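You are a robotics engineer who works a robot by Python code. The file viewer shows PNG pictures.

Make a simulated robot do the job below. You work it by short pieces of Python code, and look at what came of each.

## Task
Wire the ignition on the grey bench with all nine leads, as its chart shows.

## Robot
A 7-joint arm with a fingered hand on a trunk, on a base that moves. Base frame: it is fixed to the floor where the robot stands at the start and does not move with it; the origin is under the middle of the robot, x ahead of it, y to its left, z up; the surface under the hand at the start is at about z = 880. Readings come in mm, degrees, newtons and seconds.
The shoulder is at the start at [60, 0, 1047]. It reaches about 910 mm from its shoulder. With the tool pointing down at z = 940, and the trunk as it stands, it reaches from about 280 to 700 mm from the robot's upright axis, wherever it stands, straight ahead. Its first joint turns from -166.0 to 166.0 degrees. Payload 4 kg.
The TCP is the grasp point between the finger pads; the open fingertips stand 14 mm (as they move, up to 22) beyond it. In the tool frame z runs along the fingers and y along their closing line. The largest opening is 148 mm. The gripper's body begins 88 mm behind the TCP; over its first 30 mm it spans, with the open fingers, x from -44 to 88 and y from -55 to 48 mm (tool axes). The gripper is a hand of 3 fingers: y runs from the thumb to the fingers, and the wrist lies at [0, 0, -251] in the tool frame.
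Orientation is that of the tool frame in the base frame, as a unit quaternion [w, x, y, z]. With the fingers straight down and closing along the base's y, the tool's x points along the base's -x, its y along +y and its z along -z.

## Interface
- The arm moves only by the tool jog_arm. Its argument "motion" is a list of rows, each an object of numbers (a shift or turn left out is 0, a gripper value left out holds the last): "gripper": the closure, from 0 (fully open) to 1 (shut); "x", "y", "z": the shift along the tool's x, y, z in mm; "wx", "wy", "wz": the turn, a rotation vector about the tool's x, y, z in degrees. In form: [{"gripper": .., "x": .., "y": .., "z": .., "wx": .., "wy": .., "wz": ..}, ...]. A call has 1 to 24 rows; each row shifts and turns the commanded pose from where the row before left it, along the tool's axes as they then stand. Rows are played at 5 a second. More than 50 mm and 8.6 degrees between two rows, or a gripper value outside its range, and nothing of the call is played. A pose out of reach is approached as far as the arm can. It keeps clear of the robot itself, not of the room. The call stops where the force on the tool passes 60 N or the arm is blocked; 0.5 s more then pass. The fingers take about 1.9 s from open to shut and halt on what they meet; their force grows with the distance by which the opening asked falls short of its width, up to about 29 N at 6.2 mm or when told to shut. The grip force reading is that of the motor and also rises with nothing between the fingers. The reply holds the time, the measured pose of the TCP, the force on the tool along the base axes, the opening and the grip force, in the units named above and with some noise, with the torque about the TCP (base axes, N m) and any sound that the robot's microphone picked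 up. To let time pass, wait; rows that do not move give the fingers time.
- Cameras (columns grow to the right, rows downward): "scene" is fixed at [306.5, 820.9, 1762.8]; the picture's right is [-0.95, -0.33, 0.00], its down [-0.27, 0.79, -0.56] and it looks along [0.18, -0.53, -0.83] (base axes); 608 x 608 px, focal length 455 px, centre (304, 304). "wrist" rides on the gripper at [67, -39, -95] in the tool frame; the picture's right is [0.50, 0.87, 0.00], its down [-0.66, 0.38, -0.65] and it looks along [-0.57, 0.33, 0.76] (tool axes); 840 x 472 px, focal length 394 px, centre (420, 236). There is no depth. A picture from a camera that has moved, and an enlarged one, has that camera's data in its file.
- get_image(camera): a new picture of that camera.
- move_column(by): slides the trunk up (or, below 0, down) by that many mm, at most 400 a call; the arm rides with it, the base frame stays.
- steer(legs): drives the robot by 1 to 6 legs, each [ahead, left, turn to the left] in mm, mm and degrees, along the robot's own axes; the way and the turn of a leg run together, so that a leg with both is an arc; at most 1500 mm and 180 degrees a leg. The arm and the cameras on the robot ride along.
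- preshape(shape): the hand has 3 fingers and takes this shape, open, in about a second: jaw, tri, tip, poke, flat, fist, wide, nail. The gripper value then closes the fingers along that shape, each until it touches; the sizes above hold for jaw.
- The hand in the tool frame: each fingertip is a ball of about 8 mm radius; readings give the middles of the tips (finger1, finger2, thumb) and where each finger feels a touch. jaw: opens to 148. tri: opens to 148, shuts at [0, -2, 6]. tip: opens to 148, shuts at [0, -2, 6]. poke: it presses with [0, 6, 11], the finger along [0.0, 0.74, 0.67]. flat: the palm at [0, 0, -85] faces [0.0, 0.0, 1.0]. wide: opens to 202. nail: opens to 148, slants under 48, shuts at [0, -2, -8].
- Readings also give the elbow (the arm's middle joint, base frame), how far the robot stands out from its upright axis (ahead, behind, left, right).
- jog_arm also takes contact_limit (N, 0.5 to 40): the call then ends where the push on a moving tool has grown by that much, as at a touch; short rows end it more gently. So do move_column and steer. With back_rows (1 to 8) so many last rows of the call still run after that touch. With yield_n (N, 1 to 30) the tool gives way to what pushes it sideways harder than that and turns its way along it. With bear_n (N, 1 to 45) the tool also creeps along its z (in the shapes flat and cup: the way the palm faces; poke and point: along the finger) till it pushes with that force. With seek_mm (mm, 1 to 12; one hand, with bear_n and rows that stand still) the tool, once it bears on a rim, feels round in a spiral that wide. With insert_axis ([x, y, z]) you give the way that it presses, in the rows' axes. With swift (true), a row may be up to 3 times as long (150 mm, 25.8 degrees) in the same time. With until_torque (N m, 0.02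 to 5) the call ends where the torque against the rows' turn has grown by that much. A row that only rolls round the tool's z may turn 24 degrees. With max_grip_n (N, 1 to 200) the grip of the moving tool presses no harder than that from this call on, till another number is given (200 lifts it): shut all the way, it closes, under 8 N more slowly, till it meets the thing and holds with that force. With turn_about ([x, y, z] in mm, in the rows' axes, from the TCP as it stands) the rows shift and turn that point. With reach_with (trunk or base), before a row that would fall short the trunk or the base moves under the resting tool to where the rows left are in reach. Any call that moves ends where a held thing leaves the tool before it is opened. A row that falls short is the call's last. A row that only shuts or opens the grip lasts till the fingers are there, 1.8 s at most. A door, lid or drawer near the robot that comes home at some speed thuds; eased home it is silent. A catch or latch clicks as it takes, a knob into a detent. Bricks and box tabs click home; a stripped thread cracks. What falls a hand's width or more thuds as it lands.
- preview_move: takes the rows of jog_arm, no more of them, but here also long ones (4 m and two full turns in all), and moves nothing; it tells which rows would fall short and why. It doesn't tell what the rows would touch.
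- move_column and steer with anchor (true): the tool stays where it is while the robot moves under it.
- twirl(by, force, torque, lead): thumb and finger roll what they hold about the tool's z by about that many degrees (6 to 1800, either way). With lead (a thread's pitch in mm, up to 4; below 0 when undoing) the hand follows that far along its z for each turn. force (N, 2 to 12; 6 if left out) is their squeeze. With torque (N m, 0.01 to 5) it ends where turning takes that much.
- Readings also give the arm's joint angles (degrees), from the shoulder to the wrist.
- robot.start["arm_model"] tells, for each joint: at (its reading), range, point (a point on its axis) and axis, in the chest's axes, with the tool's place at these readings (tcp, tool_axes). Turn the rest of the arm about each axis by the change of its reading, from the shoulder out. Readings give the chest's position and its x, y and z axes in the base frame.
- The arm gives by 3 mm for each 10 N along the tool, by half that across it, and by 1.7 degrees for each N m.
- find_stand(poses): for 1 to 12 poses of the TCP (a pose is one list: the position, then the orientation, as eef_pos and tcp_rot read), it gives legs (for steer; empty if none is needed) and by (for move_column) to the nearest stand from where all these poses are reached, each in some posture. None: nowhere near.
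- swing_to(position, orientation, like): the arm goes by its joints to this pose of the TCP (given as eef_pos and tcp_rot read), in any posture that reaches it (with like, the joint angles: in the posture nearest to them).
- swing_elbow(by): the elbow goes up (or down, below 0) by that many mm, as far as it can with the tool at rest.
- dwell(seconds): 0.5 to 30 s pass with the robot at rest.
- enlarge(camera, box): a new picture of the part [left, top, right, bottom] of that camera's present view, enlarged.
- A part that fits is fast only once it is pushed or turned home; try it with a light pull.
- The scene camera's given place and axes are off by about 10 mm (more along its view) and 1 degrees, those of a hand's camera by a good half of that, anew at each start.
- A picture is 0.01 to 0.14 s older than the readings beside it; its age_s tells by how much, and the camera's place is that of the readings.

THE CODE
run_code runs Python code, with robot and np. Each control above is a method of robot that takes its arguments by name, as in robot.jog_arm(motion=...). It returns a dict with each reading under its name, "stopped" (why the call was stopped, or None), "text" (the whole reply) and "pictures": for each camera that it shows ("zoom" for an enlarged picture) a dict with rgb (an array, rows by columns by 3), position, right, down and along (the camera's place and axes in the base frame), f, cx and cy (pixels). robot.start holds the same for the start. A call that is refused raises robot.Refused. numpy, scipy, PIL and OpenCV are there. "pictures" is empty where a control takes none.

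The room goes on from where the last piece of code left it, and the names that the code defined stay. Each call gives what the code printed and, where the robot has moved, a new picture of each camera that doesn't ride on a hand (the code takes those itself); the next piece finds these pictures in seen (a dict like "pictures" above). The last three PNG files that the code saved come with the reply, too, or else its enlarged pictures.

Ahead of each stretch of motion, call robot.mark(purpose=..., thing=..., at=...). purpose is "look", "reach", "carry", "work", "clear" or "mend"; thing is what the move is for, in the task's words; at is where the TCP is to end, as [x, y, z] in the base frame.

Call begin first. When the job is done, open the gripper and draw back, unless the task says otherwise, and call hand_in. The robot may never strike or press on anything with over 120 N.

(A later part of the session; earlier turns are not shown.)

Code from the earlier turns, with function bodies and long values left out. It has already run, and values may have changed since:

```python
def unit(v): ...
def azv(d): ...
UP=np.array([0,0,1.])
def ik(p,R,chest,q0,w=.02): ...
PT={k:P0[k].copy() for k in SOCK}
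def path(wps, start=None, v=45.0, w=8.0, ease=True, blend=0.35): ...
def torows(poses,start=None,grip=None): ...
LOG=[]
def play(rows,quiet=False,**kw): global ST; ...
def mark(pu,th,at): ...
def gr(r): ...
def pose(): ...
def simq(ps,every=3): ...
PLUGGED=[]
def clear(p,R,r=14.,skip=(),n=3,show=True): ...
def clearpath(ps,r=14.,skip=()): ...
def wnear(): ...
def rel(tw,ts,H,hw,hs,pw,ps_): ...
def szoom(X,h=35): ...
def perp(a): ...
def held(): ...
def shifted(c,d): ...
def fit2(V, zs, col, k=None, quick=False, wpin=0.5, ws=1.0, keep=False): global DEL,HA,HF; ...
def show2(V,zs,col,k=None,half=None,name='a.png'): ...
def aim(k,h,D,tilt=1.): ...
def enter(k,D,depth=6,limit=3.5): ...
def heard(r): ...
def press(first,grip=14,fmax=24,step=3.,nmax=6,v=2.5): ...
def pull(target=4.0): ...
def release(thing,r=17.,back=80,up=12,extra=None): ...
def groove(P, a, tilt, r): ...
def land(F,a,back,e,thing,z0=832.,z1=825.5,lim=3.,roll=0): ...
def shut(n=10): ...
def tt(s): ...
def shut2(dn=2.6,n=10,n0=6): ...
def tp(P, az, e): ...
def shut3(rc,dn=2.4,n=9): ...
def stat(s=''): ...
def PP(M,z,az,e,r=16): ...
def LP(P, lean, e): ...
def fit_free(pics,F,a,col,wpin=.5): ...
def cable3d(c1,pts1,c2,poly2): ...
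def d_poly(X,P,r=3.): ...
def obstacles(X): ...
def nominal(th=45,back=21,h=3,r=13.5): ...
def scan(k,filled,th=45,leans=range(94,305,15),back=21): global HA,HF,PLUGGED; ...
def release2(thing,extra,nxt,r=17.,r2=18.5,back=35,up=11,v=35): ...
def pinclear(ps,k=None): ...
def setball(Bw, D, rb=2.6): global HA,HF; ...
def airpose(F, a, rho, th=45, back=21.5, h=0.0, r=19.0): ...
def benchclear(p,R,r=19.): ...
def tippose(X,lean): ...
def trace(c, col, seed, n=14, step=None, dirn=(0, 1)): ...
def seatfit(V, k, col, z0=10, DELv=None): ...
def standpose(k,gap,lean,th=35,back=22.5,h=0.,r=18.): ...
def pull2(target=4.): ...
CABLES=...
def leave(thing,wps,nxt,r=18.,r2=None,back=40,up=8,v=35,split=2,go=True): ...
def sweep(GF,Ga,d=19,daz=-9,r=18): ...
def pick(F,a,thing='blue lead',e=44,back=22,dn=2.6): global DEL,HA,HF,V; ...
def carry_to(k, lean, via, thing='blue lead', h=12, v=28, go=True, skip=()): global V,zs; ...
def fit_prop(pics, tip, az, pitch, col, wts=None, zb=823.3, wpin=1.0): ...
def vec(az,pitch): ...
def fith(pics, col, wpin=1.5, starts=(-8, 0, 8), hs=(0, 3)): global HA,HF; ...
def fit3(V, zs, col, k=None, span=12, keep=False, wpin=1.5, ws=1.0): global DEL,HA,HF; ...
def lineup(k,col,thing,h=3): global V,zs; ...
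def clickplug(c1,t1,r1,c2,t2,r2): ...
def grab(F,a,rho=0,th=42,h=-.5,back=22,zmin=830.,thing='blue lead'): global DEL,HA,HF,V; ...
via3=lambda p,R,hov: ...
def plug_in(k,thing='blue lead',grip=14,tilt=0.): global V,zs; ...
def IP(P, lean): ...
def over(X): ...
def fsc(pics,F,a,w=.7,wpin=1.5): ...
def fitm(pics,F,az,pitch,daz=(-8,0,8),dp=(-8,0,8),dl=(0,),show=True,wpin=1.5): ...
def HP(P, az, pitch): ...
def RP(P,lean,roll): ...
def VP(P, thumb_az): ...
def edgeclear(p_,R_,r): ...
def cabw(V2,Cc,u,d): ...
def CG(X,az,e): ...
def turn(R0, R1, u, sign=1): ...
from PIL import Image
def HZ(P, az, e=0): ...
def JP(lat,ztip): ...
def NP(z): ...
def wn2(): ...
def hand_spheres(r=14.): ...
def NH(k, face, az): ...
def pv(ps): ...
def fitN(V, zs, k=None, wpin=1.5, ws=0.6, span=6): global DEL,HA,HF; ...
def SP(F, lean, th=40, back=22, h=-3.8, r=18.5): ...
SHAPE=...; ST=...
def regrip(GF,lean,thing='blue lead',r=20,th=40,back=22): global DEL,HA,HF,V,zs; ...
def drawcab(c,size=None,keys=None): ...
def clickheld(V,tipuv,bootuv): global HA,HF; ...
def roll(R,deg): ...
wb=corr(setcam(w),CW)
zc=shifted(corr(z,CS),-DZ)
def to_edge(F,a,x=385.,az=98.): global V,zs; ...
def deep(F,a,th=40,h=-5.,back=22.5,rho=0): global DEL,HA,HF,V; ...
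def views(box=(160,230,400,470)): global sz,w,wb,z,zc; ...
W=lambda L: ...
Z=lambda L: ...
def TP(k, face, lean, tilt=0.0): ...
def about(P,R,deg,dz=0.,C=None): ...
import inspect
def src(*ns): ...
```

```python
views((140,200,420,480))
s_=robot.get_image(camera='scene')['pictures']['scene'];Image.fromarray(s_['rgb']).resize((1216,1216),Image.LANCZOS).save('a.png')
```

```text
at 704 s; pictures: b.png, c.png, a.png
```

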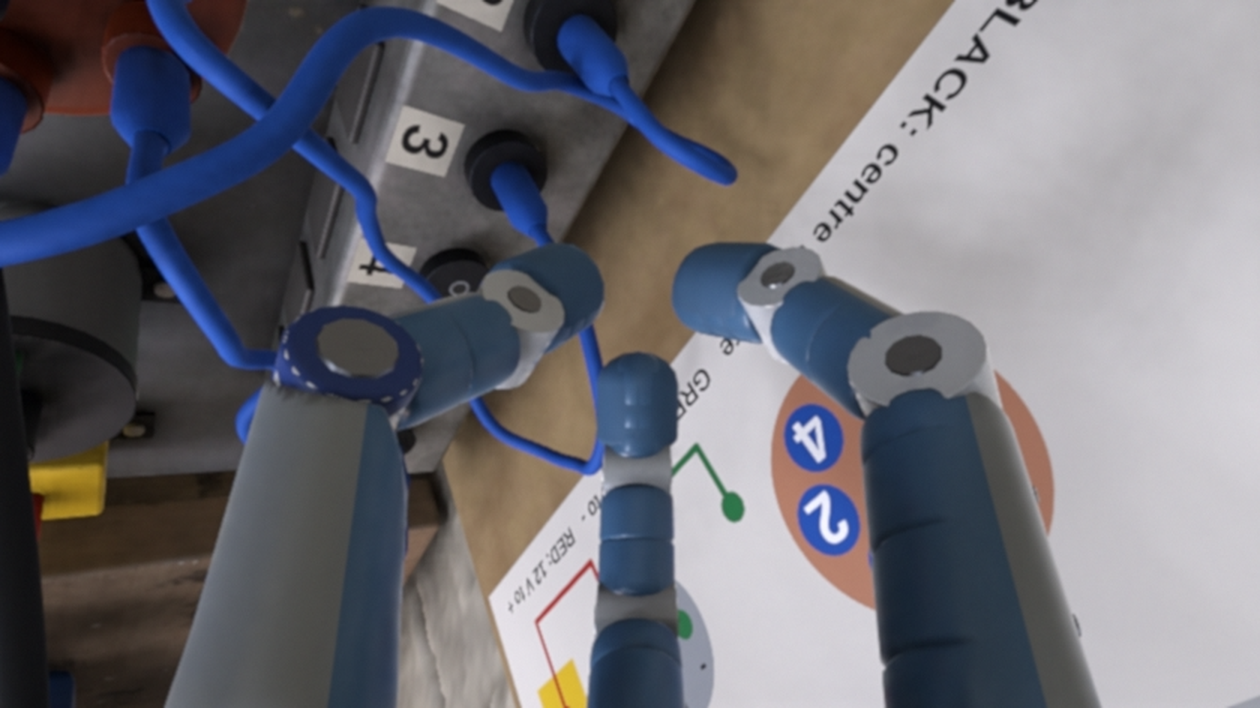

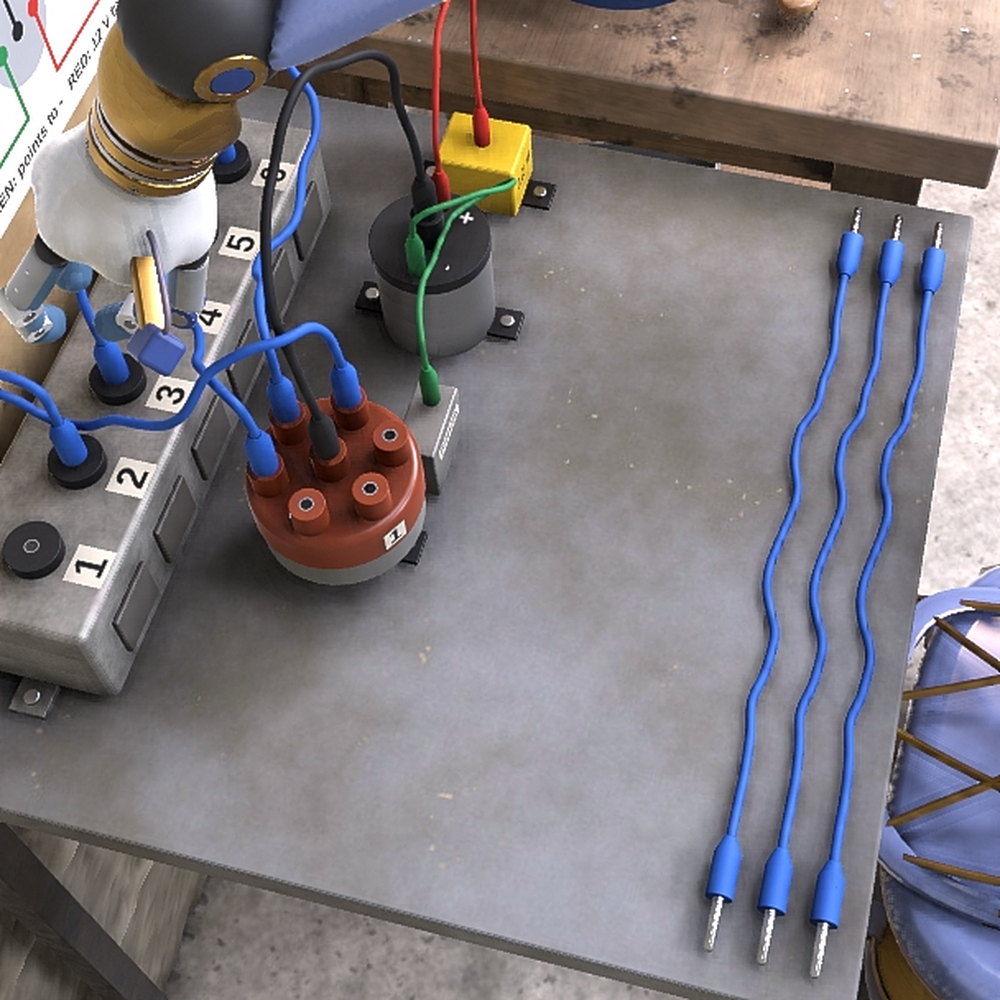

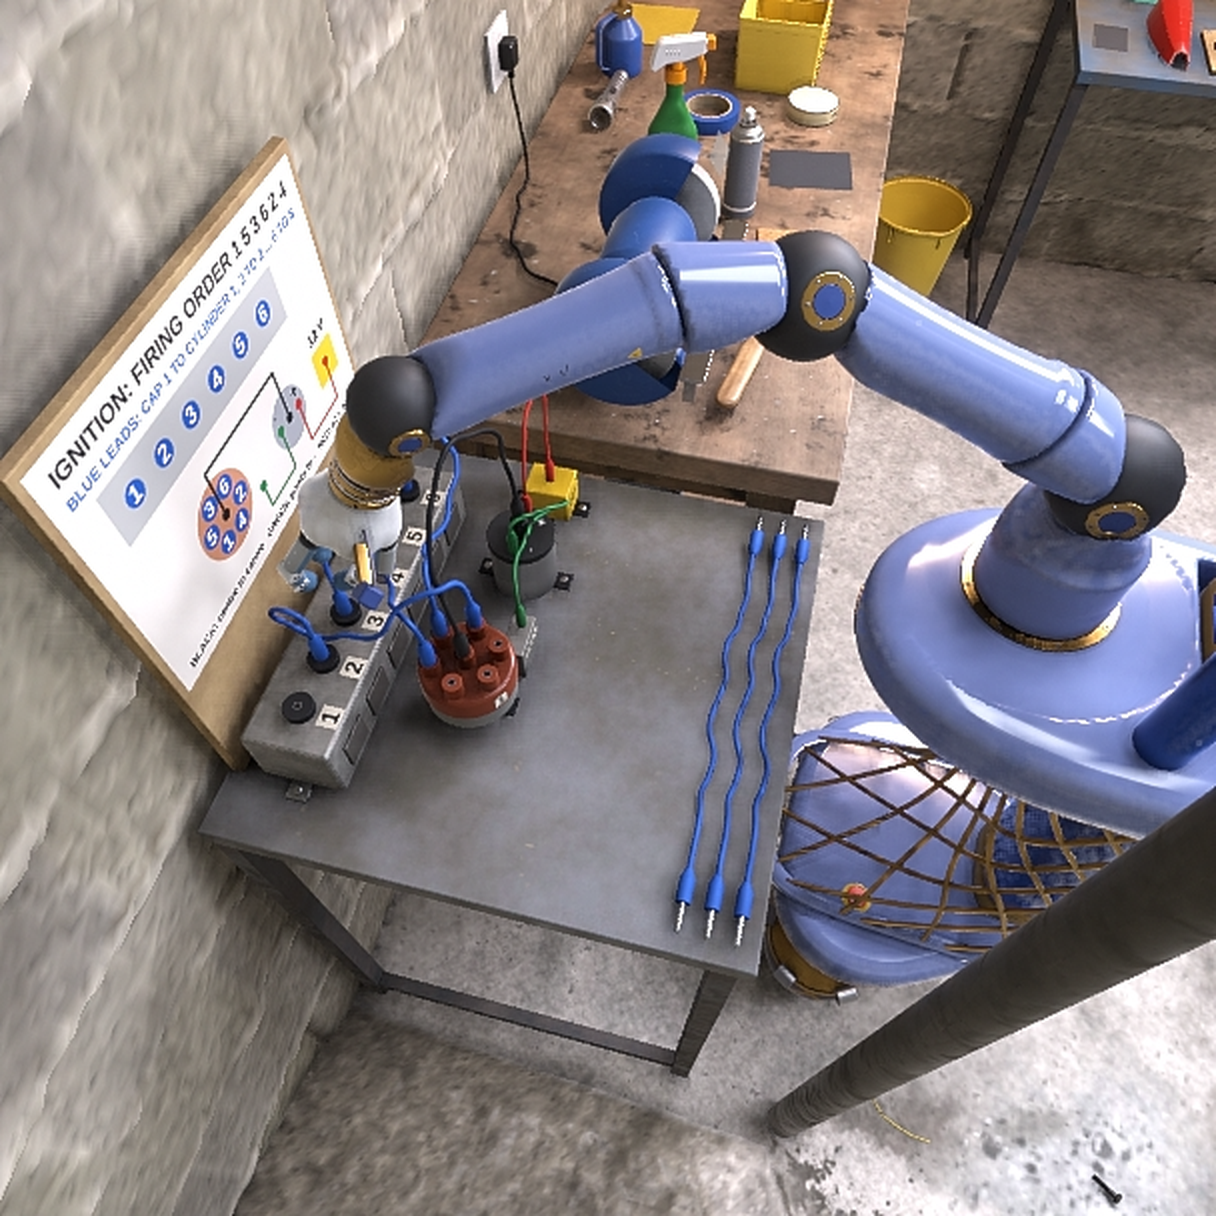

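```python
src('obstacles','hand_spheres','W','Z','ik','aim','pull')
drawcab(wb,1260).save('a.png');drawcab(zc,1000).save('c.png')
print(wb['position'])
```

```text
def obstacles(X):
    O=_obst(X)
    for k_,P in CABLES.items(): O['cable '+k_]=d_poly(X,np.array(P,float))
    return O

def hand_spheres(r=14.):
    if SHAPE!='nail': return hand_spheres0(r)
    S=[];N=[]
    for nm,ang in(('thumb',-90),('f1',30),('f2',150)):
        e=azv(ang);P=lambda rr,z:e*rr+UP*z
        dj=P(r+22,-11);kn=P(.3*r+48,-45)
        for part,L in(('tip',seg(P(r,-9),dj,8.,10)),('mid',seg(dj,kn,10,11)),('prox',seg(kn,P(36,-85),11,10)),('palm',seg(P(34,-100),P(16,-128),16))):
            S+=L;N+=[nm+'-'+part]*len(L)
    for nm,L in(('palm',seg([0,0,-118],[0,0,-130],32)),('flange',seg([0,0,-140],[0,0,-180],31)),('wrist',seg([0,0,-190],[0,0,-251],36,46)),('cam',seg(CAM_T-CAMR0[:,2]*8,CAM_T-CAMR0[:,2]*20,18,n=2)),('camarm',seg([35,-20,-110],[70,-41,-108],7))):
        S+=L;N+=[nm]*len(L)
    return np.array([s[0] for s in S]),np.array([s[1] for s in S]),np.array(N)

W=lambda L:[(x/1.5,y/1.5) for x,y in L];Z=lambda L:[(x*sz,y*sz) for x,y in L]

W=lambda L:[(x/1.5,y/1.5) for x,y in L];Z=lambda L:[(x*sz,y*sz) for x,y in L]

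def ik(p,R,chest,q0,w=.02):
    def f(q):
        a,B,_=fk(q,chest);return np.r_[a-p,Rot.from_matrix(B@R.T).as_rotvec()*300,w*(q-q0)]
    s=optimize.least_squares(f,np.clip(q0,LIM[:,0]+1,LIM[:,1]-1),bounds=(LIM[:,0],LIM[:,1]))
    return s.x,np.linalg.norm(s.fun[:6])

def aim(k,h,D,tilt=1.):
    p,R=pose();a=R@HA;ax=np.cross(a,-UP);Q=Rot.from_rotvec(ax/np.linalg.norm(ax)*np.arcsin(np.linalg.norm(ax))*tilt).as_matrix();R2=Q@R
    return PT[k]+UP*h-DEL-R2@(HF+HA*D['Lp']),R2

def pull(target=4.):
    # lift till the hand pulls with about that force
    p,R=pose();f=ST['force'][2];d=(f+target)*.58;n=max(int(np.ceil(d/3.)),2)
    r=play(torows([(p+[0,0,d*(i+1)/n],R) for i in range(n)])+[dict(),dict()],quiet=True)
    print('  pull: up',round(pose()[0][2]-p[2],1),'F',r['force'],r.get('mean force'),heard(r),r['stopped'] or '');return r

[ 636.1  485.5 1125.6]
at 704 s; pictures: a.png, c.png
```

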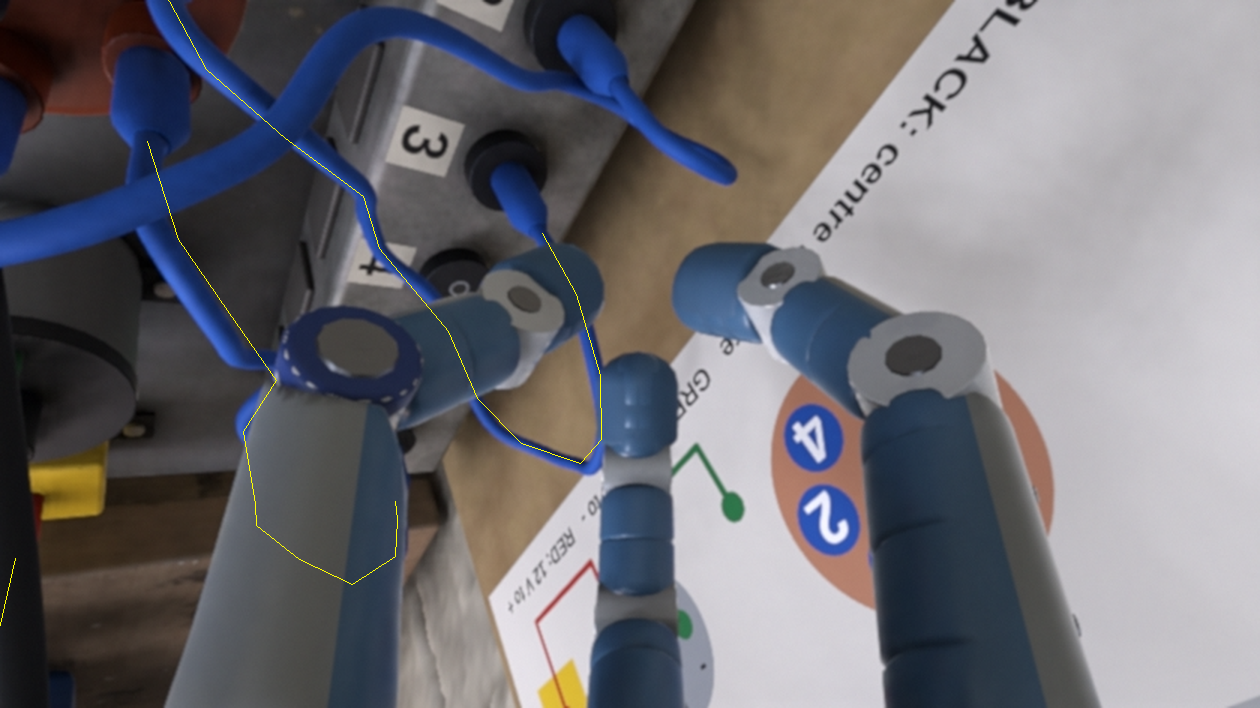

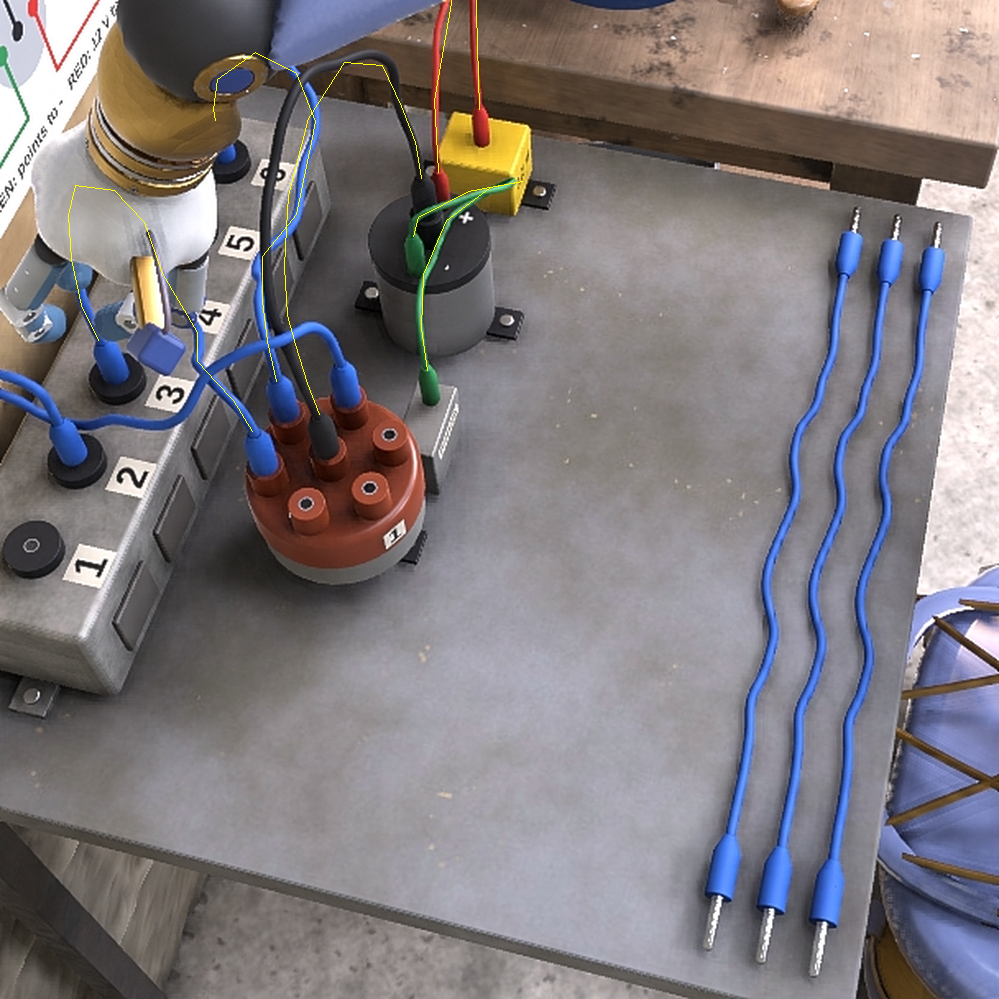

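```python
P2=cable3d(wb,W([(10,235),(140,195),(250,150),(310,75),(380,22),(450,40),(520,78),(610,103),(730,178),(660,135)]),zc,Z([(345,368),(335,340),(310,327),(260,343),(215,367),(190,400),(155,424),(100,420),(50,418),(10,400),(-30,385),(-20,370),(20,383),(55,415)]))
```

```text
[ 629.4  422.2 1047.4] 0.0
[ 640.6  423.9 1036.1] 0.1
[ 653.5  428.3 1023.1] 0.0
[ 660.   440.4 1014.8] 0.2
[ 668.3  452.4 1011. ] 0.0
[692.7 446.5 978.7] 0.3
[725.4 438.9 953.6] 0.3
[764.2 442.4 943.4] 0.2
[785.1 450.5 991.6] 0.0
[791.6 440.4 943.2] 0.1
at 704 s; pictures: none, as the robot has not moved
```

```python
CABLES['blue2']=[[612,366,962],[613,370,995],[617,392,1035],[629,422,1047],[653,430,1023],[668,450,1008],[693,446,979],[725,439,954],[764,442,943],[792,442,950],[790,450,988],[770,451,980],[757,451,953]]
b=np.array(CABLES['black'],float);b[:,0]+=(b[:,2]-965)/157*9;CABLES['black']=b.round().tolist()
def GP(X,thumb_az,e,tilt_az=193,tpnt=(0,-1.5,2.)):
    z_=-(azv(tilt_az)*np.cos(np.radians(e))+UP*np.sin(np.radians(e)));y_=-azv(thumb_az);y_=unit(y_-z_*(y_@z_));R=np.stack([np.cross(y_,z_),y_,z_],1)
    return np.array(X,float)-R@np.array(tpnt),R
for X in([742,336,944],[750,329,944]):
  for ta in(200,208):
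    for e in(70,75):
        g=GP(X,ta,e);print(X,ta,e,end=' ');clear(*g,15,n=4)
        q,er=ik(*g,np.array(ST['chest position']),np.array(ST['joint angles']));print('     ',q.round(),round(er,1))
for L in LOG[-75::3]:
    if 'joint angles' in L: print(L['clock'],np.round(L['eef_pos']),np.round(L['joint angles']))
```

```text
[742, 336, 944] 200 70 [(-11.6, 'cable blue6', 'thumb-mid'), (-8.1, 'cable blue3', 'f2-tip'), (0.4, 'cable black', 'wrist'), (1.9, 'cable blue2', 'cam')]
      [   3.   68.   43.   51.  132.  -54. -167.] 0.0
[742, 336, 944] 200 75 [(-8.7, 'cable blue3', 'f2-tip'), (-6.2, 'cable blue6', 'thumb-mid'), (5.8, 'cable black', 'cam'), (8.4, 'cable blue2', 'cam')]
      [   0.   74.   49.   37.  129.  -66. -172.] 0.0
[742, 336, 944] 208 70 [(-9.0, 'cable blue6', 'thumb-mid'), (-5.1, 'cable blue3', 'f2-tip'), (-1.5, 'cable blue2', 'cam'), (0.3, 'cable black', 'wrist')]
      [   7.   72.   55.   51.  119.  -59. -172.] 0.0
[742, 336, 944] 208 75 [(-5.3, 'cable blue3', 'f2-tip'), (-4.0, 'cable blue6', 'thumb-mid'), (5.5, 'cable blue2', 'cam'), (5.8, 'cable black', 'cam')]
      [   7.   84.   86.   43.   90.  -77. -172.] 7.0
[750, 329, 944] 200 70 [(-10.6, 'cable blue3', 'f2-tip'), (-6.9, 'cable blue6', 'thumb-mid'), (7.6, 'cable black', 'wrist'), (11.3, 'cable blue2', 'cam')]
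      [   3.   69.   43.   47.  132.  -56. -170.] 0.0
[750, 329, 944] 200 75 [(-11.5, 'cable blue3', 'f2-mid'), (-1.7, 'cable blue6', 'thumb-mid'), (15.5, 'cable black', 'cam'), (15.8, 'plug cy3', 'f1-mid')]
      [   2.   81.   71.   31.  107.  -74. -172.] 0.3
[750, 329, 944] 208 70 [(-8.1, 'cable blue3', 'f2-mid'), (-4.7, 'cable blue6', 'thumb-mid'), (7.5, 'cable black', 'wrist'), (8.7, 'cable blue2', 'cam')]
      [   9.   78.   69.   47.  105.  -65. -172.] 0.1
[750, 329, 944] 208 75 [(-10.3, 'cable blue3', 'f2-mid'), (0.3, 'cable blue6', 'thumb-mid'), (15.7, 'cable blue2', 'cam'), (16.1, 'cable black', 'cam')]
      [   8.   84.   86.   43.   90.  -76. -172.] 12.6
535.2 [419. 426. 836.] [-57.  50. -29. 107.  42.  34.   5.]
541.3 [427. 436. 884.] [-61.  46. -35. 104.  38.  42.  -7.]
549.5 [431. 421. 819.] [-55.  53. -28. 104.  42.  34. -12.]
570.8 [590. 380. 981.] [-12.  56.   3. 124. 164.  90. -93.]
576.6 [588. 384. 962.] [-11.  58.   4. 123. 164.  88. -93.]
587.2 [549. 370. 971.] [ -45.   31.  -29.  123.  129.   19. -125.]
590.5 [571. 382. 962.] [ -43.   34.  -27.  118.  127.   18. -122.]
603.1 [767. 202. 966.] [-20.  55. -30.  77.  66.  24. -47.]
607.4 [763. 203. 954.] [-18.  55. -28.  78.  68.  22. -50.]
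610.3 [763. 204. 937.] [-17.  56. -25.  78.  70.  20. -52.]
613.0 [765. 204. 935.] [-17.  56. -25.  78.  69.  20. -52.]
619.4 [749. 209. 958.] [-22.  54. -32.  82.  78.  25.  18.]
631.2 [367. 538. 843.] [-48.  54. -22. 115. 104.  57.  23.]
635.2 [386. 649. 833.] [-58.  59. -21.  95.  93.  43.  51.]
639.4 [387. 647. 821.] [-61.  59. -22.  96.  93.  38.  57.]
652.1 [607. 360. 965.] [-23.  37. -12. 100.  50.  24. -77.]
659.0 [500. 322. 957.] [-30.  26. -18. 119.  44.  22. -64.]
664.6 [460. 164. 845.] [-23.  62. -35.  88.  31.  68. -24.]
672.2 [ 746.  480. 1034.] [ -30.   59.    6.   50.  134.  -44. -111.]
678.4 [750. 450. 955.] [ -22.   72.   18.   32.  143.  -56. -129.]
681.4 [750. 450. 937.] [ -22.   74.   18.   33.  142.  -54. -128.]
683.7 [751. 449. 941.] [ -22.   74.   19.   32.  142.  -56. -129.]
687.6 [750. 452. 950.] [ -22.   73.   19.   31.  141.  -56. -129.]
693.3 [750. 446. 958.] [  -4.   72.   48.   43.  133.  -50. -171.]
697.5 [750. 447. 943.] [  -4.   74.   48.   43.  132.  -49. -171.]
at 704 s; pictures: none, as the robot has not moved
```

```python
A_,B_,C_=np.array([711,362,946.]),np.array([753,326,944.]),np.array([772,304,962.])
res=[]
for X in [A_*.3+B_*.7,A_*.15+B_*.85,B_,B_*.7+C_*.3,B_*.5+C_*.5]:
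  for ta in(150,160,170,180,190):
    for e in(66,70,74):
      for off in(2,4,6):
        g=GP(X+azv(228)*off,ta,e,tpnt=(0,0,2.));res.append((clear(*g,18,show=False),X.round().tolist(),ta,e,off))
res.sort(key=lambda t:-t[0])
for r_ in res[:8]:
    g=GP(np.array(r_[1])+azv(228)*r_[4],r_[2],r_[3],tpnt=(0,0,2.));print(r_,end=' ');clear(*g,18,n=4)
    q,er=ik(*g,np.array(ST['chest position']),np.array(ST['joint angles']));print('     ',q.round(),round(er,1))
```

```text
(2.9, [762.0, 315.0, 953.0], 180, 74, 4) [(3.2, 'cable blue3', 'f1-prox'), (6.7, 'cable blue6', 'thumb-mid'), (23.8, 'tcy4', 'thumb-tip'), (31.2, 'tcy5', 'f2-tip')]
      [  -1.   74.   42.   30.  137.  -67. -158.] 0.0
(2.7, [762.0, 315.0, 953.0], 180, 70, 4) [(2.4, 'cable blue6', 'thumb-mid'), (3.4, 'cable blue3', 'f2-tip'), (19.4, 'cable black', 'wrist'), (22.6, 'tcy4', 'thumb-tip')]
      [   3.   69.   41.   44.  136.  -57. -152.] 0.0
(2.5, [753.0, 326.0, 944.0], 160, 74, 6) [(2.5, 'cable blue3', 'f1-tip'), (2.5, 'cable blue6', 'thumb-mid'), (18.1, 'tcy4', 'thumb-tip'), (19.8, 'cable black', 'wrist')]
      [  -0.   71.   39.   38.  139.  -62. -134.] 0.0
(2.4, [759.0, 319.0, 949.0], 170, 74, 6) [(2.3, 'cable blue3', 'f1-tip'), (2.7, 'cable blue6', 'thumb-mid'), (20.6, 'tcy4', 'thumb-tip'), (27.5, 'tcy5', 'f2-tip')]
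      [  -0.   73.   41.   34.  138.  -65. -146.] 0.0
(2.3, [762.0, 315.0, 953.0], 180, 70, 2) [(2.3, 'cable blue3', 'f2-tip'), (3.3, 'cable blue6', 'thumb-mid'), (20.5, 'cable black', 'wrist'), (22.2, 'tcy4', 'thumb-tip')]
      [   3.   70.   41.   43.  136.  -57. -152.] 0.0
(2.0, [762.0, 315.0, 953.0], 180, 70, 6) [(1.7, 'cable blue3', 'f1-tip'), (1.7, 'cable blue6', 'thumb-mid'), (18.3, 'cable black', 'wrist'), (23.2, 'tcy4', 'thumb-tip')]
      [   4.   69.   41.   45.  136.  -56. -152.] 0.0
(1.9, [759.0, 319.0, 949.0], 170, 74, 4) [(2.0, 'cable blue3', 'f1-prox'), (4.0, 'cable blue6', 'thumb-mid'), (20.1, 'tcy4', 'thumb-tip'), (28.1, 'tcy5', 'f2-tip')]
      [  -1.   74.   41.   33.  138.  -65. -146.] 0.0
(1.9, [759.0, 319.0, 949.0], 180, 74, 4) [(1.8, 'cable blue6', 'thumb-mid'), (2.7, 'cable blue3', 'f2-tip'), (20.2, 'tcy4', 'thumb-tip'), (28.6, 'block', 'thumb-tip')]
      [  -1.   74.   42.   33.  137.  -65. -156.] 0.0
at 704 s; pictures: none, as the robot has not moved
```

```python
XG=np.array([762,315,953.]);g=GP(XG+azv(228)*4,180,72,tpnt=(0,0,2.))
wps=[GP([728,365,1052],186,70),GP([738,316,1020],180,72),(g[0]-g[1][:,2]*24,g[1])]
ps=path(wps,v=28,w=5);clearpath(ps,18);simq(ps,2);print(pv(ps))
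ps2=path([g],start=ps[-1],v=6);clearpath(ps2,18)
```

```text
clearance [28, 22, 19, 16, 19, 11, 5, 3]
[(2.6, 'cable blue3', 'f1-mid'), (20.0, 'cable blue6', 'thumb-mid'), (26.2, 'cable black', 'cam')]
[ 726.8  412.  1053. ] [  -4.   57.   41.   52.  134.  -57. -144.] 0.0 elbow [ 345.1  216.8 1304.4] wrist [ 619.7  389.5 1278.9] cam [ 644.7  467.6 1125.2]
[ 729.9  362.2 1050.3] [  -0.   60.   43.   46.  137.  -65. -153.] 0.0 elbow [ 353.8  199.  1291.6] wrist [ 645.5  343.  1285.9] cam [ 655.3  418.9 1129.4]
[ 738.3  321.  1023.8] [   3.   62.   43.   45.  138.  -64. -153.] 0.0 elbow [ 361.   180.6 1278. ] wrist [ 661.8  303.4 1262.2] cam [ 671.4  381.6 1106.8]
[749.4 311.1 985. ] [   3.   67.   42.   43.  138.  -62. -154.] 0.0 elbow [ 370.4  180.2 1253.2] wrist [ 673.8  293.7 1223.8] cam [ 683.6  372.2 1068.6]
[751.5 310.2 977.7] [   3.   68.   41.   42.  137.  -62. -154.] 0.0 elbow [ 372.   181.  1247.9] wrist [ 675.9  292.8 1216.4] cam [ 685.7  371.3 1061.3]
every row is in reach
clearance [2, 0, 0, 1, 3, 4]
[(0.3, 'cable blue3', 'f2-tip'), (11.4, 'cable blue6', 'thumb-mid'), (28.1, 'cable black', 'wrist')]
at 704 s; pictures: scene
```

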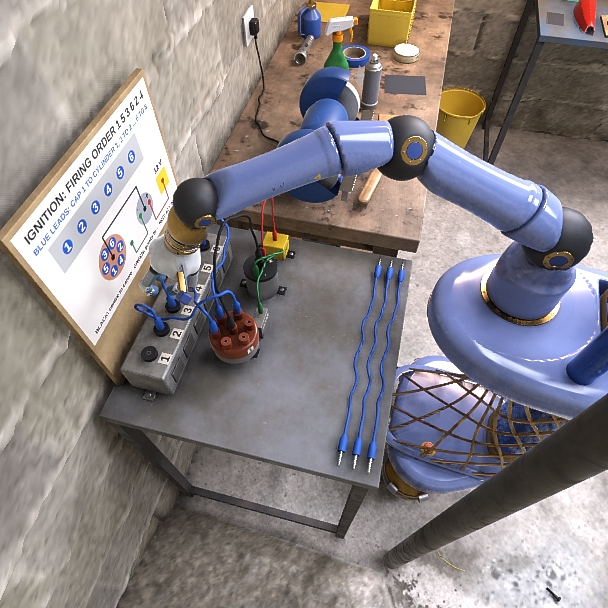

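```python
wps=[GP([728,365,1052],186,70),GP([738,316,1020],180,72),(g[0]-g[1][:,2]*30+[-3,-2,0],g[1])]
ps=path(wps,v=28,w=5)
wb0=wb
mark('reach','blue lead 3 (its slack loop, which lies over socket 4)',g[0]);r_=play(torows(ps,grip=gr(17.5)),quiet=True);stat('above')
views((140,200,380,440));drawcab(wb,1260).save('b.png');drawcab(zc,1000).save('c.png')
```

```text
above 706.4 [[15.1, 8.8, 6.5], [-14.7, 8.9, 5.5], [-0.4, -16.4, 6.0]] [None, None, None] w 19.3 gf 0.1 F [-0.2, -0.2, 0.6] Tz [981.8 980.9 973.7]
at 706 s; pictures: scene, b.png, c.png
```

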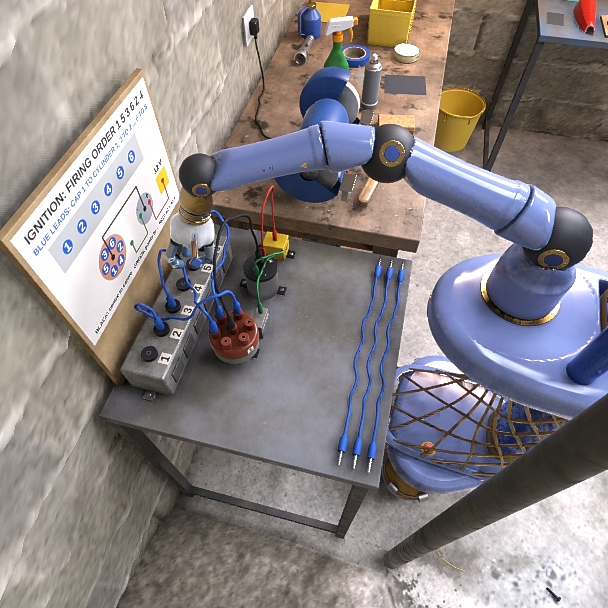

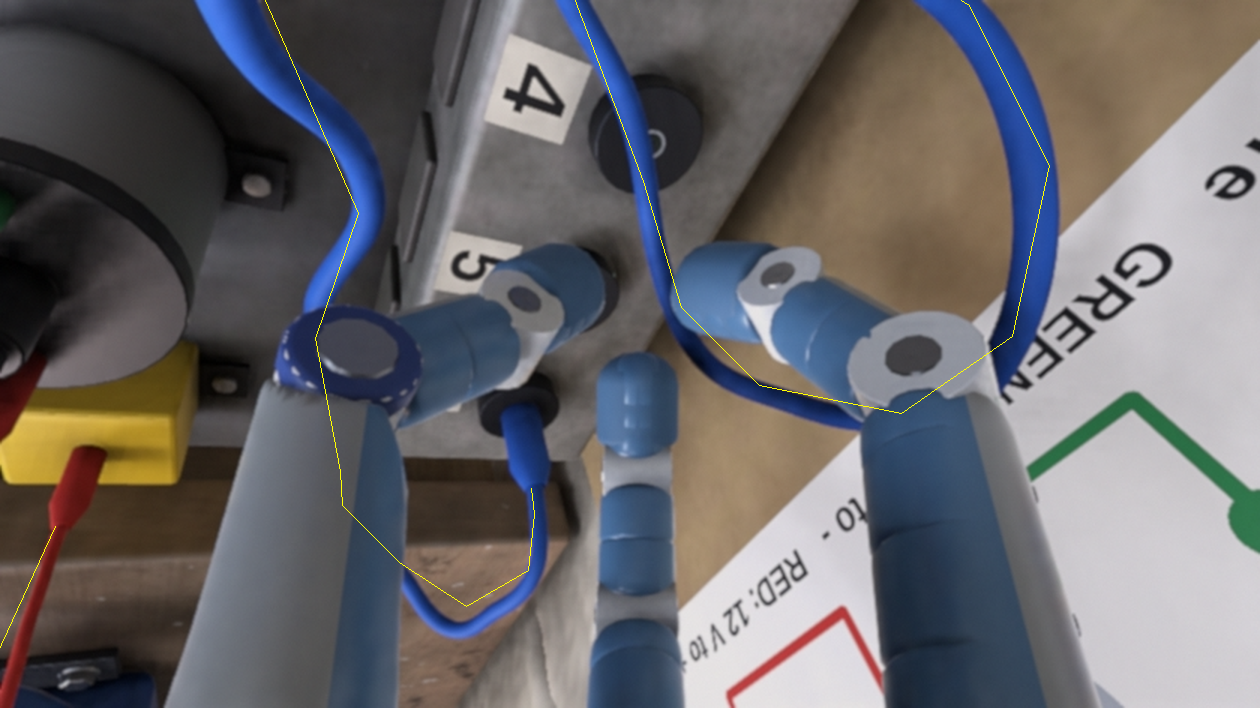

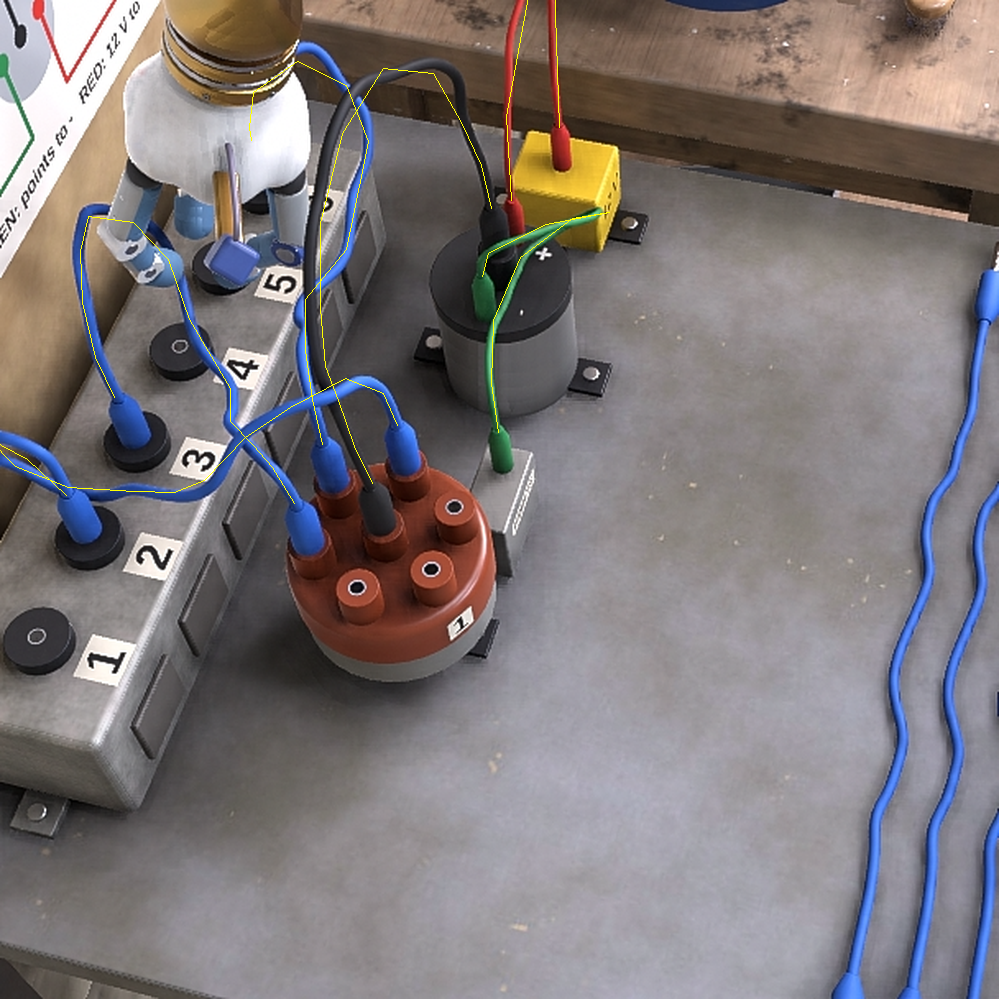

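```python
XG=np.array([761,314,952.]);g=GP(XG+azv(228)*3.5,180,72,tpnt=(0,0,1.));g2=GP(XG,180,72,tpnt=(0,-1,1.))
ps=path([g],v=9);r_=play(torows(ps),quiet=True);stat('round')
r_=play(torows([((g[0]+g2[0])/2,g[1]),g2],grip=lambda u:gr(13-5*u))+[dict(),dict()],quiet=True,max_grip_n=6);stat('shut')
views((140,200,380,440))
```

```text
round 708.1 [[15.1, 8.8, 6.5], [-14.7, 8.9, 5.5], [-0.4, -16.4, 6.0]] [None, None, None] w 19.3 gf 0.0 F [0.5, -0.1, -0.4] Tz [950.6 949.3 942.2]  
shut 709.4 [[10.8, 6.2, 7.9], [-11.1, 6.0, 8.1], [0.9, -9.6, 8.4]] [None, None, None] w 0.0 gf 1.9 F [-0.6, -0.2, 0.3] Tz [949.1 947.2 943.2]
at 709 s; pictures: scene, b.png, c.png
```

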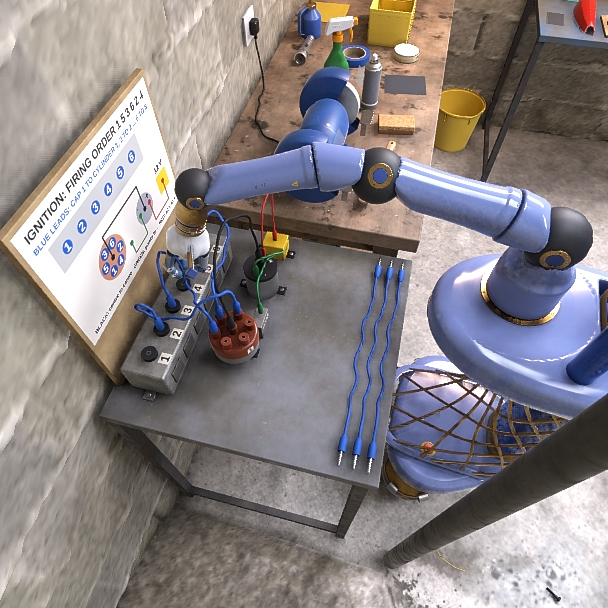

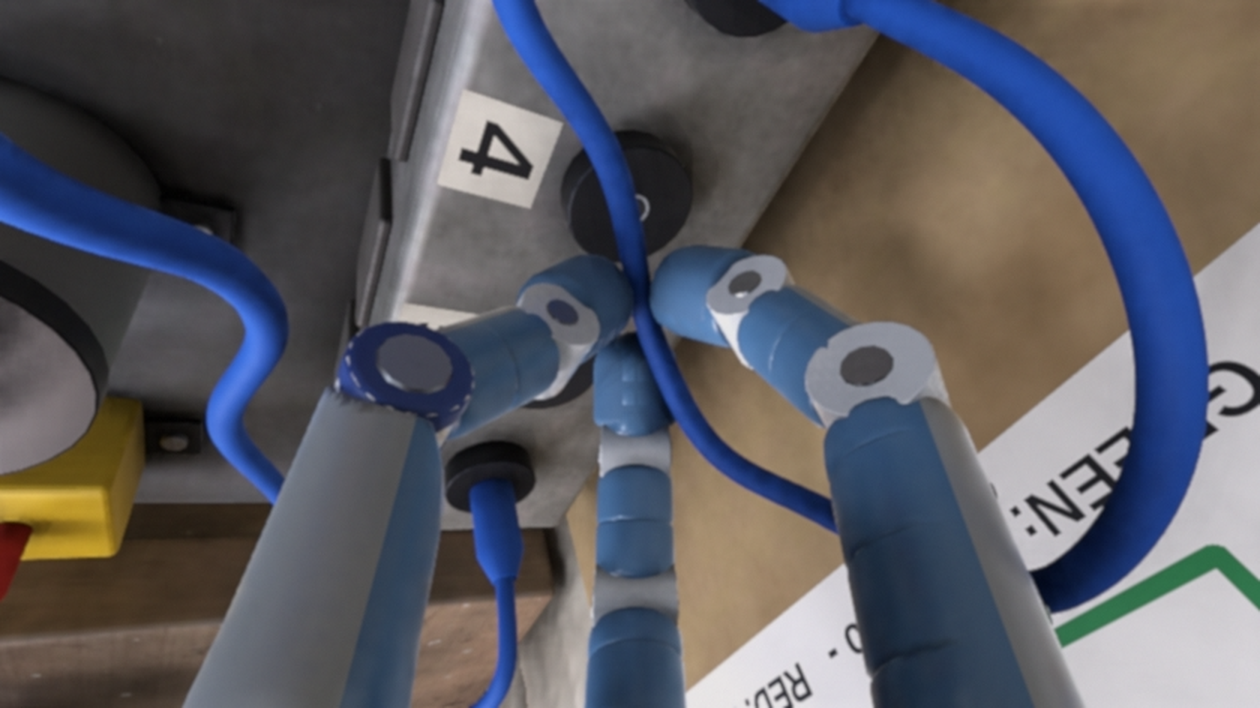

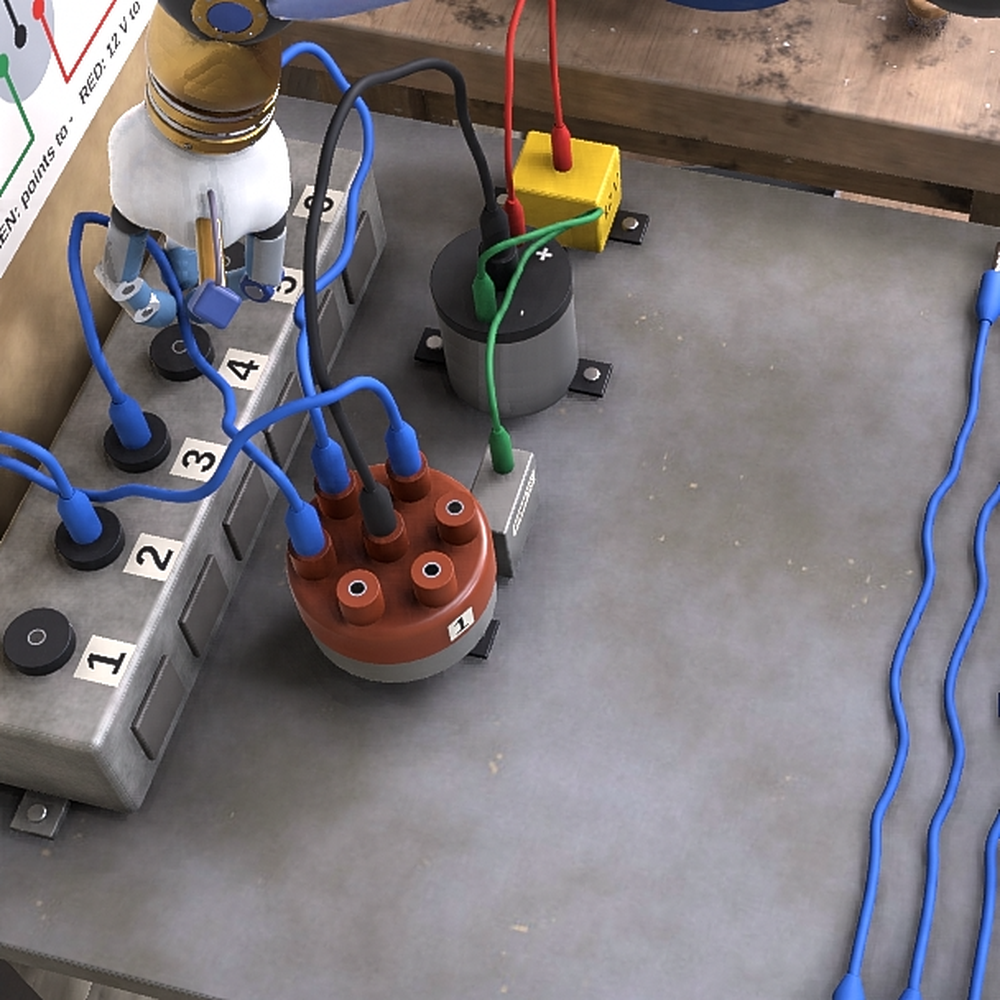

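```python
wps=[GP([752,322,990],182,72),GP([742,365,1030],188,70),GP([742,420,1028],196,68)]
ps=path(wps,v=20,w=4);clearpath(ps,10,skip=('cable blue3',));simq(ps,3);print(pv(ps))
mark('carry','blue lead 3 (its slack loop)',ps[-1][0]);r_=play(torows(ps),quiet=True);stat('moved')
views((140,200,380,440))
```

```text
clearance [13, 26, 27, 30, 29, 26, 28, 33, 37, 35]
[(13.1, 'cable blue6', 'thumb-mid'), (31.0, 'cable black', 'wrist'), (32.3, 'tcy4', 'thumb-tip')]
[759.5 315.2 962.7] [   1.   72.   44.   36.  135.  -63. -155.] 0.0 elbow [ 377.9  191.4 1224.9] wrist [ 684.6  297.6 1201.6] cam [ 693.3  375.8 1046.2]
[ 748.8  339.  1008.2] [  -0.   67.   45.   39.  135.  -65. -156.] 0.0 elbow [ 369.2  197.3 1253.9] wrist [ 670.   320.9 1245.8] cam [ 677.   396.6 1089.1]
[ 742.7  383.7 1031.7] [  -4.   66.   45.   38.  133.  -66. -159.] 0.0 elbow [ 363.8  221.6 1261.1] wrist [ 656.3  363.9 1266.5] cam [ 661.6  435.5 1107.8]
[ 742.6  420.2 1030.4] [  -9.   68.   45.   33.  132.  -67. -163.] 0.0 elbow [ 362.6  249.1 1248.2] wrist [ 651.   399.1 1263.1] cam [ 654.8  466.3 1102.5]
every row is in reach
moved 711.9 [[11.0, 5.1, 7.3], [-6.5, 2.6, 5.3], [0.5, -8.1, 7.4]] [None, None, None] w 0.0 gf 6.3 F [1.1, -1.2, 0.5] Tz [1023.6 1024.8 1018.8]
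at 712 s; pictures: scene, b.png, c.png
```

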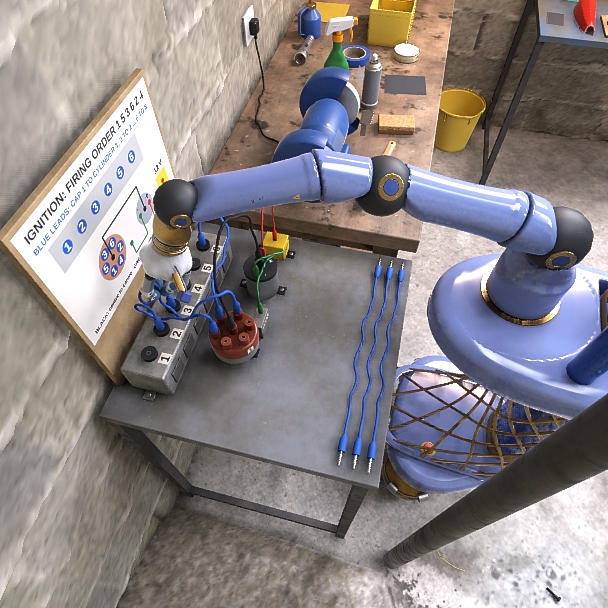

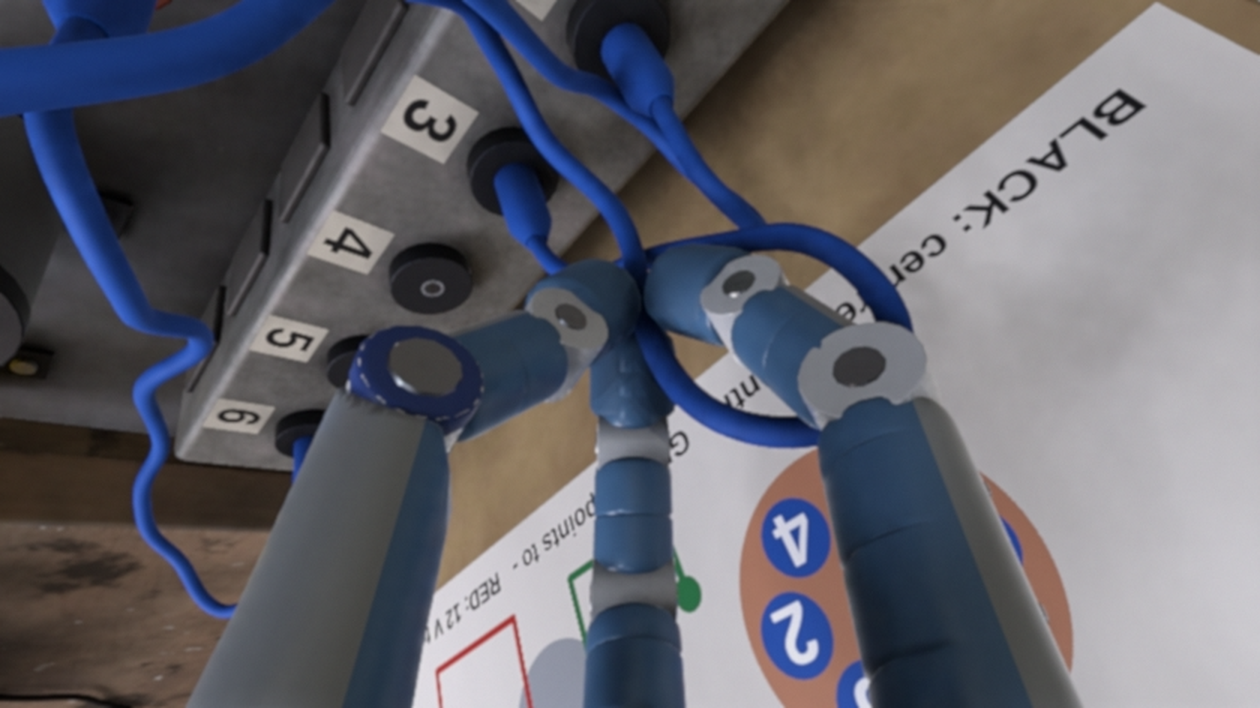

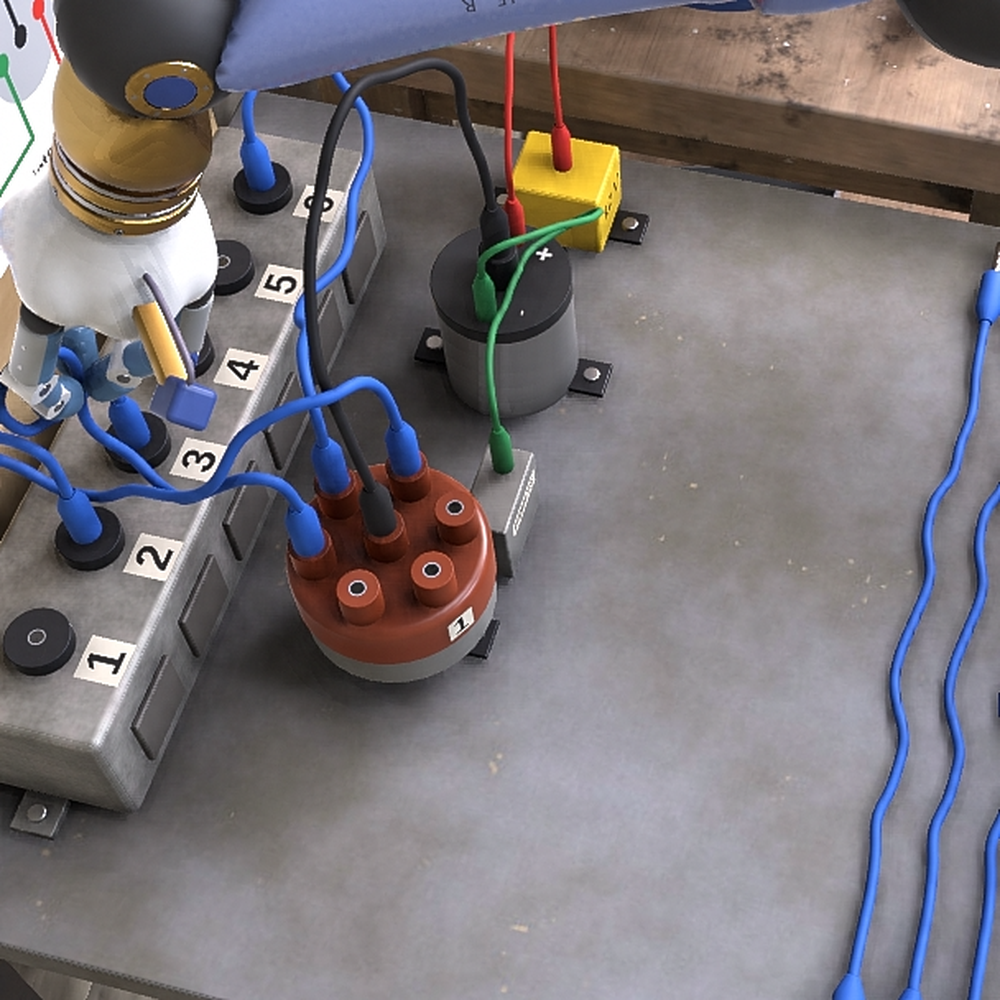

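```python
g=GP([754,440,1010],196,68)
ps=path([g],v=12);r_=play(torows(ps),quiet=True);stat('down')
mark('clear','blue lead 3',g[0]-g[1][:,2]*60)
ps=[(g[0]-g[1][:,2]*b,g[1]) for b in(0,0,3,12,28,46,58,62)]
r_=play(torows(ps,grip=gr(20)),quiet=True);stat('left')
views((140,200,380,440))
```

```text
down 712.9 [[11.0, 5.1, 7.3], [-6.5, 2.6, 5.3], [0.5, -8.1, 7.4]] [None, None, None] w 0.0 gf 6.9 F [0.4, 0.2, 1.3] Tz [1010.7 1011.9 1005.7]  
left 713.6 [[12.0, 8.4, 5.3], [-13.2, 8.1, 5.3], [-0.8, -16.6, 6.1]] [None, None, None] w 18.0 gf 0.0 F [0.7, -0.9, 0.7] Tz [1014.4 1014.8 1004.3]
at 714 s; pictures: scene, b.png, c.png
```

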